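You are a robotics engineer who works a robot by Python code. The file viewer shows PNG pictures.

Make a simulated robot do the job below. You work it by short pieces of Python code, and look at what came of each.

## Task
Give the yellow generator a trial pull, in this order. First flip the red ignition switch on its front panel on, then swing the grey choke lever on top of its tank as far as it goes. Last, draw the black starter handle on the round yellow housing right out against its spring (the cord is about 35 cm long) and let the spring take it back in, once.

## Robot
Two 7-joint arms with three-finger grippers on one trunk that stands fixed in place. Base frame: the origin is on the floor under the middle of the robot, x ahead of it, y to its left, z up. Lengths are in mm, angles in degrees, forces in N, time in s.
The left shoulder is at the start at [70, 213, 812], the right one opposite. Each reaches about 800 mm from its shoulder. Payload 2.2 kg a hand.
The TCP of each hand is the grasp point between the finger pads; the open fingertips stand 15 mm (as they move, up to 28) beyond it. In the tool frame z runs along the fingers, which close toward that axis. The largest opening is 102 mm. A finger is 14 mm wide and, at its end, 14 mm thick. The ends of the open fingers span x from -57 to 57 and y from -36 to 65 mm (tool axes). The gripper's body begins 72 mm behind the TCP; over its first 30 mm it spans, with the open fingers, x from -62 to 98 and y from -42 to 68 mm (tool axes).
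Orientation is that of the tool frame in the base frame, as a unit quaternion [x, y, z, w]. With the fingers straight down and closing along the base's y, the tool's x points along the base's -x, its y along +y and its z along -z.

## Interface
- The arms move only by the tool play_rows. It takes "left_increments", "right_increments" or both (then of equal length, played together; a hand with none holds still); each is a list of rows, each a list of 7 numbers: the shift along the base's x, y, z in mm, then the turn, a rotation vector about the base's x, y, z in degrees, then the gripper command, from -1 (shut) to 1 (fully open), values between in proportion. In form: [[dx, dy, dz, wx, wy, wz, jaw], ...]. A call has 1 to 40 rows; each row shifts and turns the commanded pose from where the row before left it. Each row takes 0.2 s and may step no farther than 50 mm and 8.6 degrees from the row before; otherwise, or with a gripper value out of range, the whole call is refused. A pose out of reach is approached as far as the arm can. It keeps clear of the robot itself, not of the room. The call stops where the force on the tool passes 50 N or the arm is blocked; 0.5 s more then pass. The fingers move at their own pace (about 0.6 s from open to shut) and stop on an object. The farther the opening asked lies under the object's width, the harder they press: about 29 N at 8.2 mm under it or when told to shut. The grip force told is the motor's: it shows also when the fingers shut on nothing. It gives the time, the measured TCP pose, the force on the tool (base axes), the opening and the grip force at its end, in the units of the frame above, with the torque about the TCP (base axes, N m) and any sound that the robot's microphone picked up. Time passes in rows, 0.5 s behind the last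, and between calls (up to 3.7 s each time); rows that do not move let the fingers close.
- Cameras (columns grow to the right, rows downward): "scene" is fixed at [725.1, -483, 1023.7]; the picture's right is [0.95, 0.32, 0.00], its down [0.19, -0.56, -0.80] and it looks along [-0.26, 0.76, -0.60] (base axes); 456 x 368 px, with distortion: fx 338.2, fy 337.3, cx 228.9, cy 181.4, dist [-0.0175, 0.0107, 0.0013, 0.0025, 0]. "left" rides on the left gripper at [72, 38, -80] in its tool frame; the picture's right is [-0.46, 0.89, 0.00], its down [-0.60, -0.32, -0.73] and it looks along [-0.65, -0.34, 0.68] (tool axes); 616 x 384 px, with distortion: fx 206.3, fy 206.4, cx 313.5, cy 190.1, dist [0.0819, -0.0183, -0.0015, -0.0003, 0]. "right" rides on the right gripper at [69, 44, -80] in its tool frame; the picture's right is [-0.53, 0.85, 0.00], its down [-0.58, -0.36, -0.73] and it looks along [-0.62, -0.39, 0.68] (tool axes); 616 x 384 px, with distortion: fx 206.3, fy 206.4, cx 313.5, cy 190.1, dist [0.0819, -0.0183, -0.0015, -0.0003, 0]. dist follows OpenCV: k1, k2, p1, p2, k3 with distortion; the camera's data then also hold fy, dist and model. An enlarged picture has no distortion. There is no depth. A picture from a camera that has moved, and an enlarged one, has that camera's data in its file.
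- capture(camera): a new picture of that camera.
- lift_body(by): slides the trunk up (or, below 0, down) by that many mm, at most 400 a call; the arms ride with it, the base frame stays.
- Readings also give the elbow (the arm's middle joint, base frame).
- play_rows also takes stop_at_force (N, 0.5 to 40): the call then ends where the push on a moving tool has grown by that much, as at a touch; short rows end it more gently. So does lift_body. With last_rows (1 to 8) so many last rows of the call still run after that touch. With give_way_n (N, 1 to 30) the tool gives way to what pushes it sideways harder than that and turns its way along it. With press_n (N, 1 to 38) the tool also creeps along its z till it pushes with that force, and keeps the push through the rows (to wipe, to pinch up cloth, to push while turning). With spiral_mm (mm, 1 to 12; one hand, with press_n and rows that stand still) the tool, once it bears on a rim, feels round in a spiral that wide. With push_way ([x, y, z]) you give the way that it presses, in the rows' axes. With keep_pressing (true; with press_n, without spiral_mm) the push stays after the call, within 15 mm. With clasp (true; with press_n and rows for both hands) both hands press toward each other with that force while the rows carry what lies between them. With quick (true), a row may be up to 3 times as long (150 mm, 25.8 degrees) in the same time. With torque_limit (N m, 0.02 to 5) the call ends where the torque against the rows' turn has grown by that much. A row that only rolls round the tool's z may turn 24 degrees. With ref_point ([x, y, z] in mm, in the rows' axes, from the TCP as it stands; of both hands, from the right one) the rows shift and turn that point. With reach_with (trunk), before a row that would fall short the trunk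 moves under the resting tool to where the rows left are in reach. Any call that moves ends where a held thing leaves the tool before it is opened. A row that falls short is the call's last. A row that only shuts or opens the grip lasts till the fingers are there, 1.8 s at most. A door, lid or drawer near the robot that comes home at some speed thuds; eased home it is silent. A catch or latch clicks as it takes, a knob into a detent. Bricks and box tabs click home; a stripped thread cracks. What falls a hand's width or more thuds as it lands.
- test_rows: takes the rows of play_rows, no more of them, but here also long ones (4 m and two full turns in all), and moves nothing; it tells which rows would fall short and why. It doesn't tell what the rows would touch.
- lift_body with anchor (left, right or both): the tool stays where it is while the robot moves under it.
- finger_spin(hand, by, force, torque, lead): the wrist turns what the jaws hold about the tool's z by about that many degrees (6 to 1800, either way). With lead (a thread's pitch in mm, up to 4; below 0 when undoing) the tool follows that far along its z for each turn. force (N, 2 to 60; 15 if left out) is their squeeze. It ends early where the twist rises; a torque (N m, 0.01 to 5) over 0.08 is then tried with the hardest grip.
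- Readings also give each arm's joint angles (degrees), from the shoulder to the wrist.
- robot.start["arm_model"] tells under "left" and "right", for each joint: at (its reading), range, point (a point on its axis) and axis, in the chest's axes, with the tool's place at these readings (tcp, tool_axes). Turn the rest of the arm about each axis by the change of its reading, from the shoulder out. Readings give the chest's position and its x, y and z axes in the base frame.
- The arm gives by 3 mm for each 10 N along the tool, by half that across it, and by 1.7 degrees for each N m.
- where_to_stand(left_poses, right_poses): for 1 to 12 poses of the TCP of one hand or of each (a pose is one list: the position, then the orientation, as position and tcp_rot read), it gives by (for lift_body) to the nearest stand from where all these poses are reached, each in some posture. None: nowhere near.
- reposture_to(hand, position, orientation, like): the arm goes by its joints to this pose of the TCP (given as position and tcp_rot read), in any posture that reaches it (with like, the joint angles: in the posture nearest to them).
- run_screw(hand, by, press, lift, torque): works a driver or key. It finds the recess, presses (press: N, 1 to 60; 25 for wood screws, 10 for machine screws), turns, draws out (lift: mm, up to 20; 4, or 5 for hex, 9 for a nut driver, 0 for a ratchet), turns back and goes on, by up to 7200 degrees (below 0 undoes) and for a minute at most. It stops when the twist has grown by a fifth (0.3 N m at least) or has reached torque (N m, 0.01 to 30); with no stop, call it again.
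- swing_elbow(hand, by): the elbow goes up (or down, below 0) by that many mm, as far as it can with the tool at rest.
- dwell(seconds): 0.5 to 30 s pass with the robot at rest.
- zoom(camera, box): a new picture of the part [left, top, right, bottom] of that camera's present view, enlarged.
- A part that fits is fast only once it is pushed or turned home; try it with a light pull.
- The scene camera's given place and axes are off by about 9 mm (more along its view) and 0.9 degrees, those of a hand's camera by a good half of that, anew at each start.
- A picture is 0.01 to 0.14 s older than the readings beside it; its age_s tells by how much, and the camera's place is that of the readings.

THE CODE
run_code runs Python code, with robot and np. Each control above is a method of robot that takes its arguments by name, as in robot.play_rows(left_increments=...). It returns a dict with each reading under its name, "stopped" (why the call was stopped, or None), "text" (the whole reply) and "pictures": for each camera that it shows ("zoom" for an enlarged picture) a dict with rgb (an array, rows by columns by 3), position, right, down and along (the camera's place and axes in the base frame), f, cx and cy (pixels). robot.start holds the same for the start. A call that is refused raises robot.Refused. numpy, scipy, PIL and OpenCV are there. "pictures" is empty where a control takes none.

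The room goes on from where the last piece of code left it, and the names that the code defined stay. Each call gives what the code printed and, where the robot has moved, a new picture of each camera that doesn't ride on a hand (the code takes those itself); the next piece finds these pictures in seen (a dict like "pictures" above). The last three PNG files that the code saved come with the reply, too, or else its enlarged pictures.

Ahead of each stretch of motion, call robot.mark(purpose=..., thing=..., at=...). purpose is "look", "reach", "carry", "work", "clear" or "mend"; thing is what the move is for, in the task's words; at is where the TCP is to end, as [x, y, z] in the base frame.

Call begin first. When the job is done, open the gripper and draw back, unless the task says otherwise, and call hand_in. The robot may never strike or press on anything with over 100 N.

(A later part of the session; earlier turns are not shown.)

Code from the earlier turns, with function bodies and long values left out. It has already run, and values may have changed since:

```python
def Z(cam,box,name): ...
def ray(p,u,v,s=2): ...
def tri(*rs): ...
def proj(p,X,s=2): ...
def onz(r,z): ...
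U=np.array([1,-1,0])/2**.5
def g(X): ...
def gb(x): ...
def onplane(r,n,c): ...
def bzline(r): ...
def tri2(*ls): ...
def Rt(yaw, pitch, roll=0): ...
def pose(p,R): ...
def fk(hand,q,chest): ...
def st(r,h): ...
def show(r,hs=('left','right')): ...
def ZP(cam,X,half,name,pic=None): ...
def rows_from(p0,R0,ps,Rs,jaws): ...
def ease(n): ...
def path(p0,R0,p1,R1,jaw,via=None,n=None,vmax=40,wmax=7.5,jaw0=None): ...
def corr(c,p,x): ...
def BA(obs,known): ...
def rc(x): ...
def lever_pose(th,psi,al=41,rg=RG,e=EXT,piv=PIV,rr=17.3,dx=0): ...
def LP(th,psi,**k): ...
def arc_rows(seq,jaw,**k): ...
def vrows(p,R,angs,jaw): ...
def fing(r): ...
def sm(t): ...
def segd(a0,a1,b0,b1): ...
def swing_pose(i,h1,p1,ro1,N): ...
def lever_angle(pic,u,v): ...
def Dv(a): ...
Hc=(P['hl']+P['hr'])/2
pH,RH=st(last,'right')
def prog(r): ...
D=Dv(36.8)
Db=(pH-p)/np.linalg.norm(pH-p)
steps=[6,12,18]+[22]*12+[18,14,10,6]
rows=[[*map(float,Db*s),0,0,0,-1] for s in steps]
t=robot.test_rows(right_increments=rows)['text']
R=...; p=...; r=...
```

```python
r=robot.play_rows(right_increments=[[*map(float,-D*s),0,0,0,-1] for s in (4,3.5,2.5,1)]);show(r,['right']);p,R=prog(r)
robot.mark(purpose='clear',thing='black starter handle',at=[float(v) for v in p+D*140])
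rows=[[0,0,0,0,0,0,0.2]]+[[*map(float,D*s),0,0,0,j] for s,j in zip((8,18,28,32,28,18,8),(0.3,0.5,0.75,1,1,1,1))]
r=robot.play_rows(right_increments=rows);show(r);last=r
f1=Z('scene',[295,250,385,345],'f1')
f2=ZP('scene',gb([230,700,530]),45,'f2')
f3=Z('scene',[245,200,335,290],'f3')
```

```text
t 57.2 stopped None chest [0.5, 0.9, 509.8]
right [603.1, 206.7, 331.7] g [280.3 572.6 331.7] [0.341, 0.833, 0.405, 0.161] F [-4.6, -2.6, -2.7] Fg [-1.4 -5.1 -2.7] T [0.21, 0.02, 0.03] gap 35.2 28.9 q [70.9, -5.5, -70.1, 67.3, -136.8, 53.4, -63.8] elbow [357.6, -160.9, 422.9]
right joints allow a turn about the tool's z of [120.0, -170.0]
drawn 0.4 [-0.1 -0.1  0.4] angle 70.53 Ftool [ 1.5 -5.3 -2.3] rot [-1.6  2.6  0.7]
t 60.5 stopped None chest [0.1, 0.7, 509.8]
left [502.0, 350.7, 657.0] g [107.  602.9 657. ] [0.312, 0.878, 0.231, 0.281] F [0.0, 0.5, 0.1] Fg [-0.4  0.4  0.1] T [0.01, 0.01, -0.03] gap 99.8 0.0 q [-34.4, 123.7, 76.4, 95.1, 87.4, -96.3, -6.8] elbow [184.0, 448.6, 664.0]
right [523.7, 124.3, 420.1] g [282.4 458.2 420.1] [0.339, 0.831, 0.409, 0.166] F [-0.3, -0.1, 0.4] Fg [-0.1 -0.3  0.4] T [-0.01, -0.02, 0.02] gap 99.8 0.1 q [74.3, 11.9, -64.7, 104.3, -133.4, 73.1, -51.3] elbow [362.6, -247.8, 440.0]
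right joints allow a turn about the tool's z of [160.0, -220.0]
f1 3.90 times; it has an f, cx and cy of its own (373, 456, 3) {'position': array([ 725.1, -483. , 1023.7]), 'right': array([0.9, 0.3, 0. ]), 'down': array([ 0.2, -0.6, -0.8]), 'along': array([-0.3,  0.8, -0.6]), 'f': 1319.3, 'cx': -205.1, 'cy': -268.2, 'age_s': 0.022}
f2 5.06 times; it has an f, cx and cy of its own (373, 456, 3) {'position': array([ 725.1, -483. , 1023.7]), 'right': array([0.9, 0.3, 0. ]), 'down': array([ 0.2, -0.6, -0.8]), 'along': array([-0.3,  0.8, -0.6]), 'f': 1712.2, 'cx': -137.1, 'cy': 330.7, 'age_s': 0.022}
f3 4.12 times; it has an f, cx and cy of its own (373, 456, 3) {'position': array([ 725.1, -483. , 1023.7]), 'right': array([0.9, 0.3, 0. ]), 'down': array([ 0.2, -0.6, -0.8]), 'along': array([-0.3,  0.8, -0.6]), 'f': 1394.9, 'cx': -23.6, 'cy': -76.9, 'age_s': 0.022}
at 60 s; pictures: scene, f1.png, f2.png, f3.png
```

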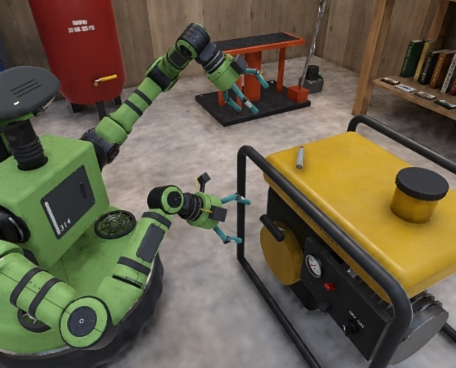

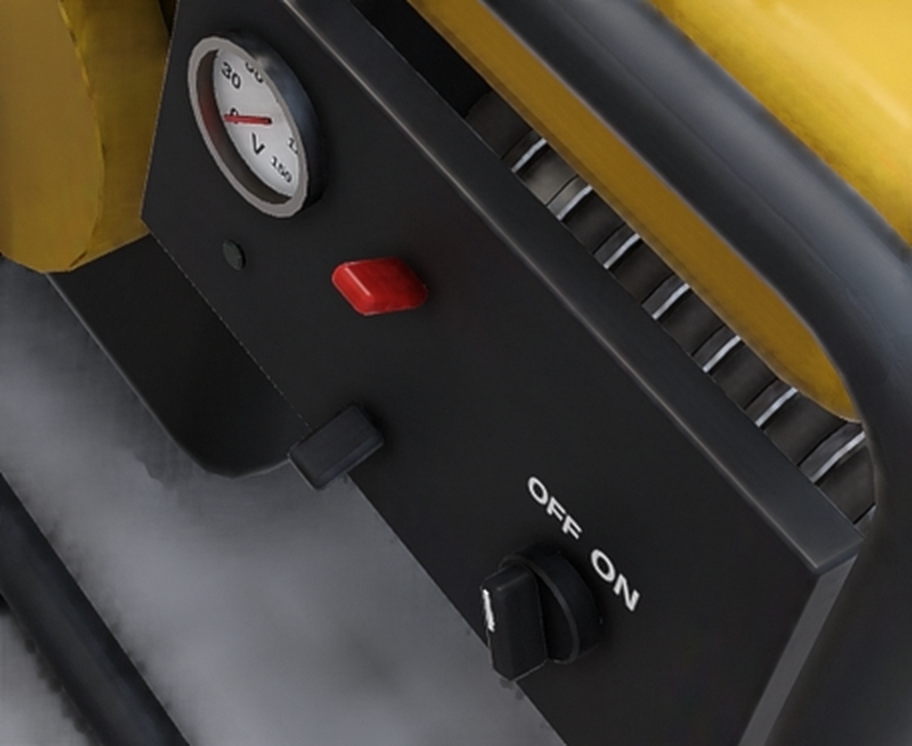

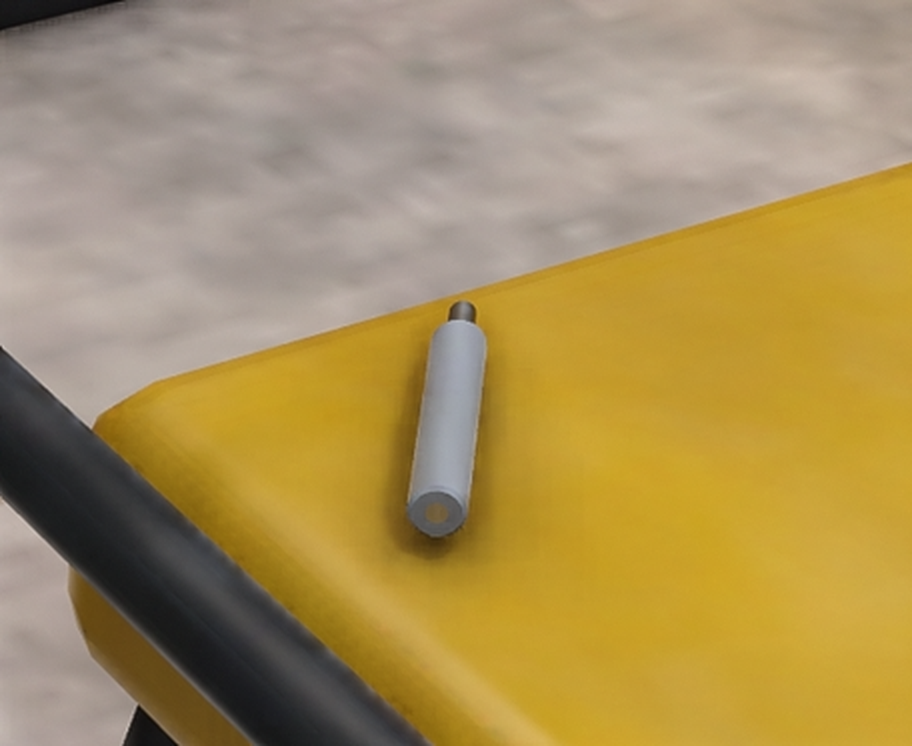

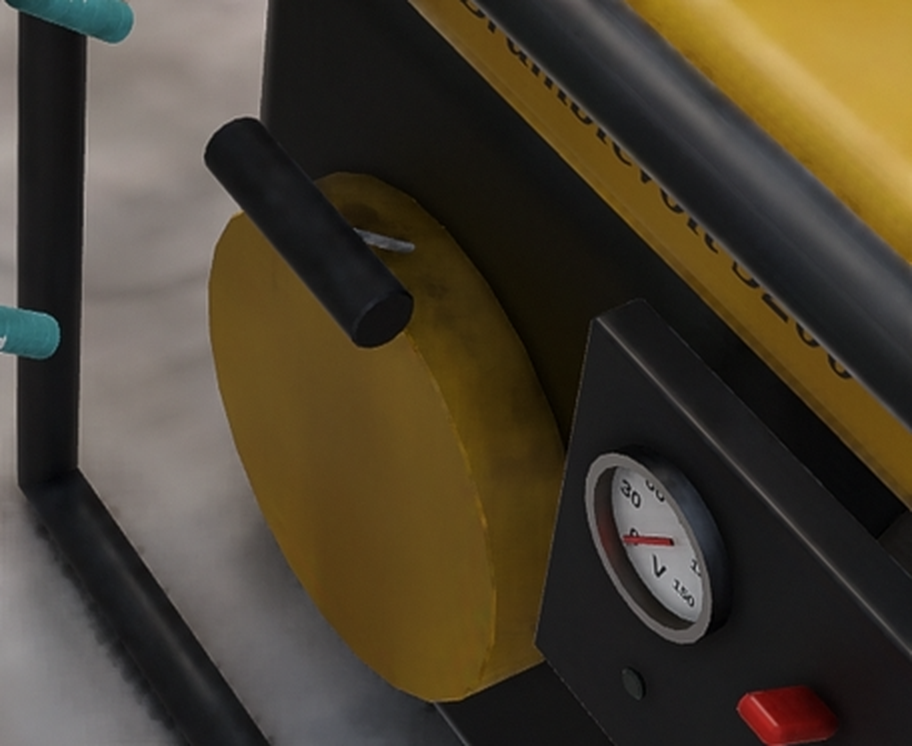

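Request:
hand_in()

```text
Handed in.
```

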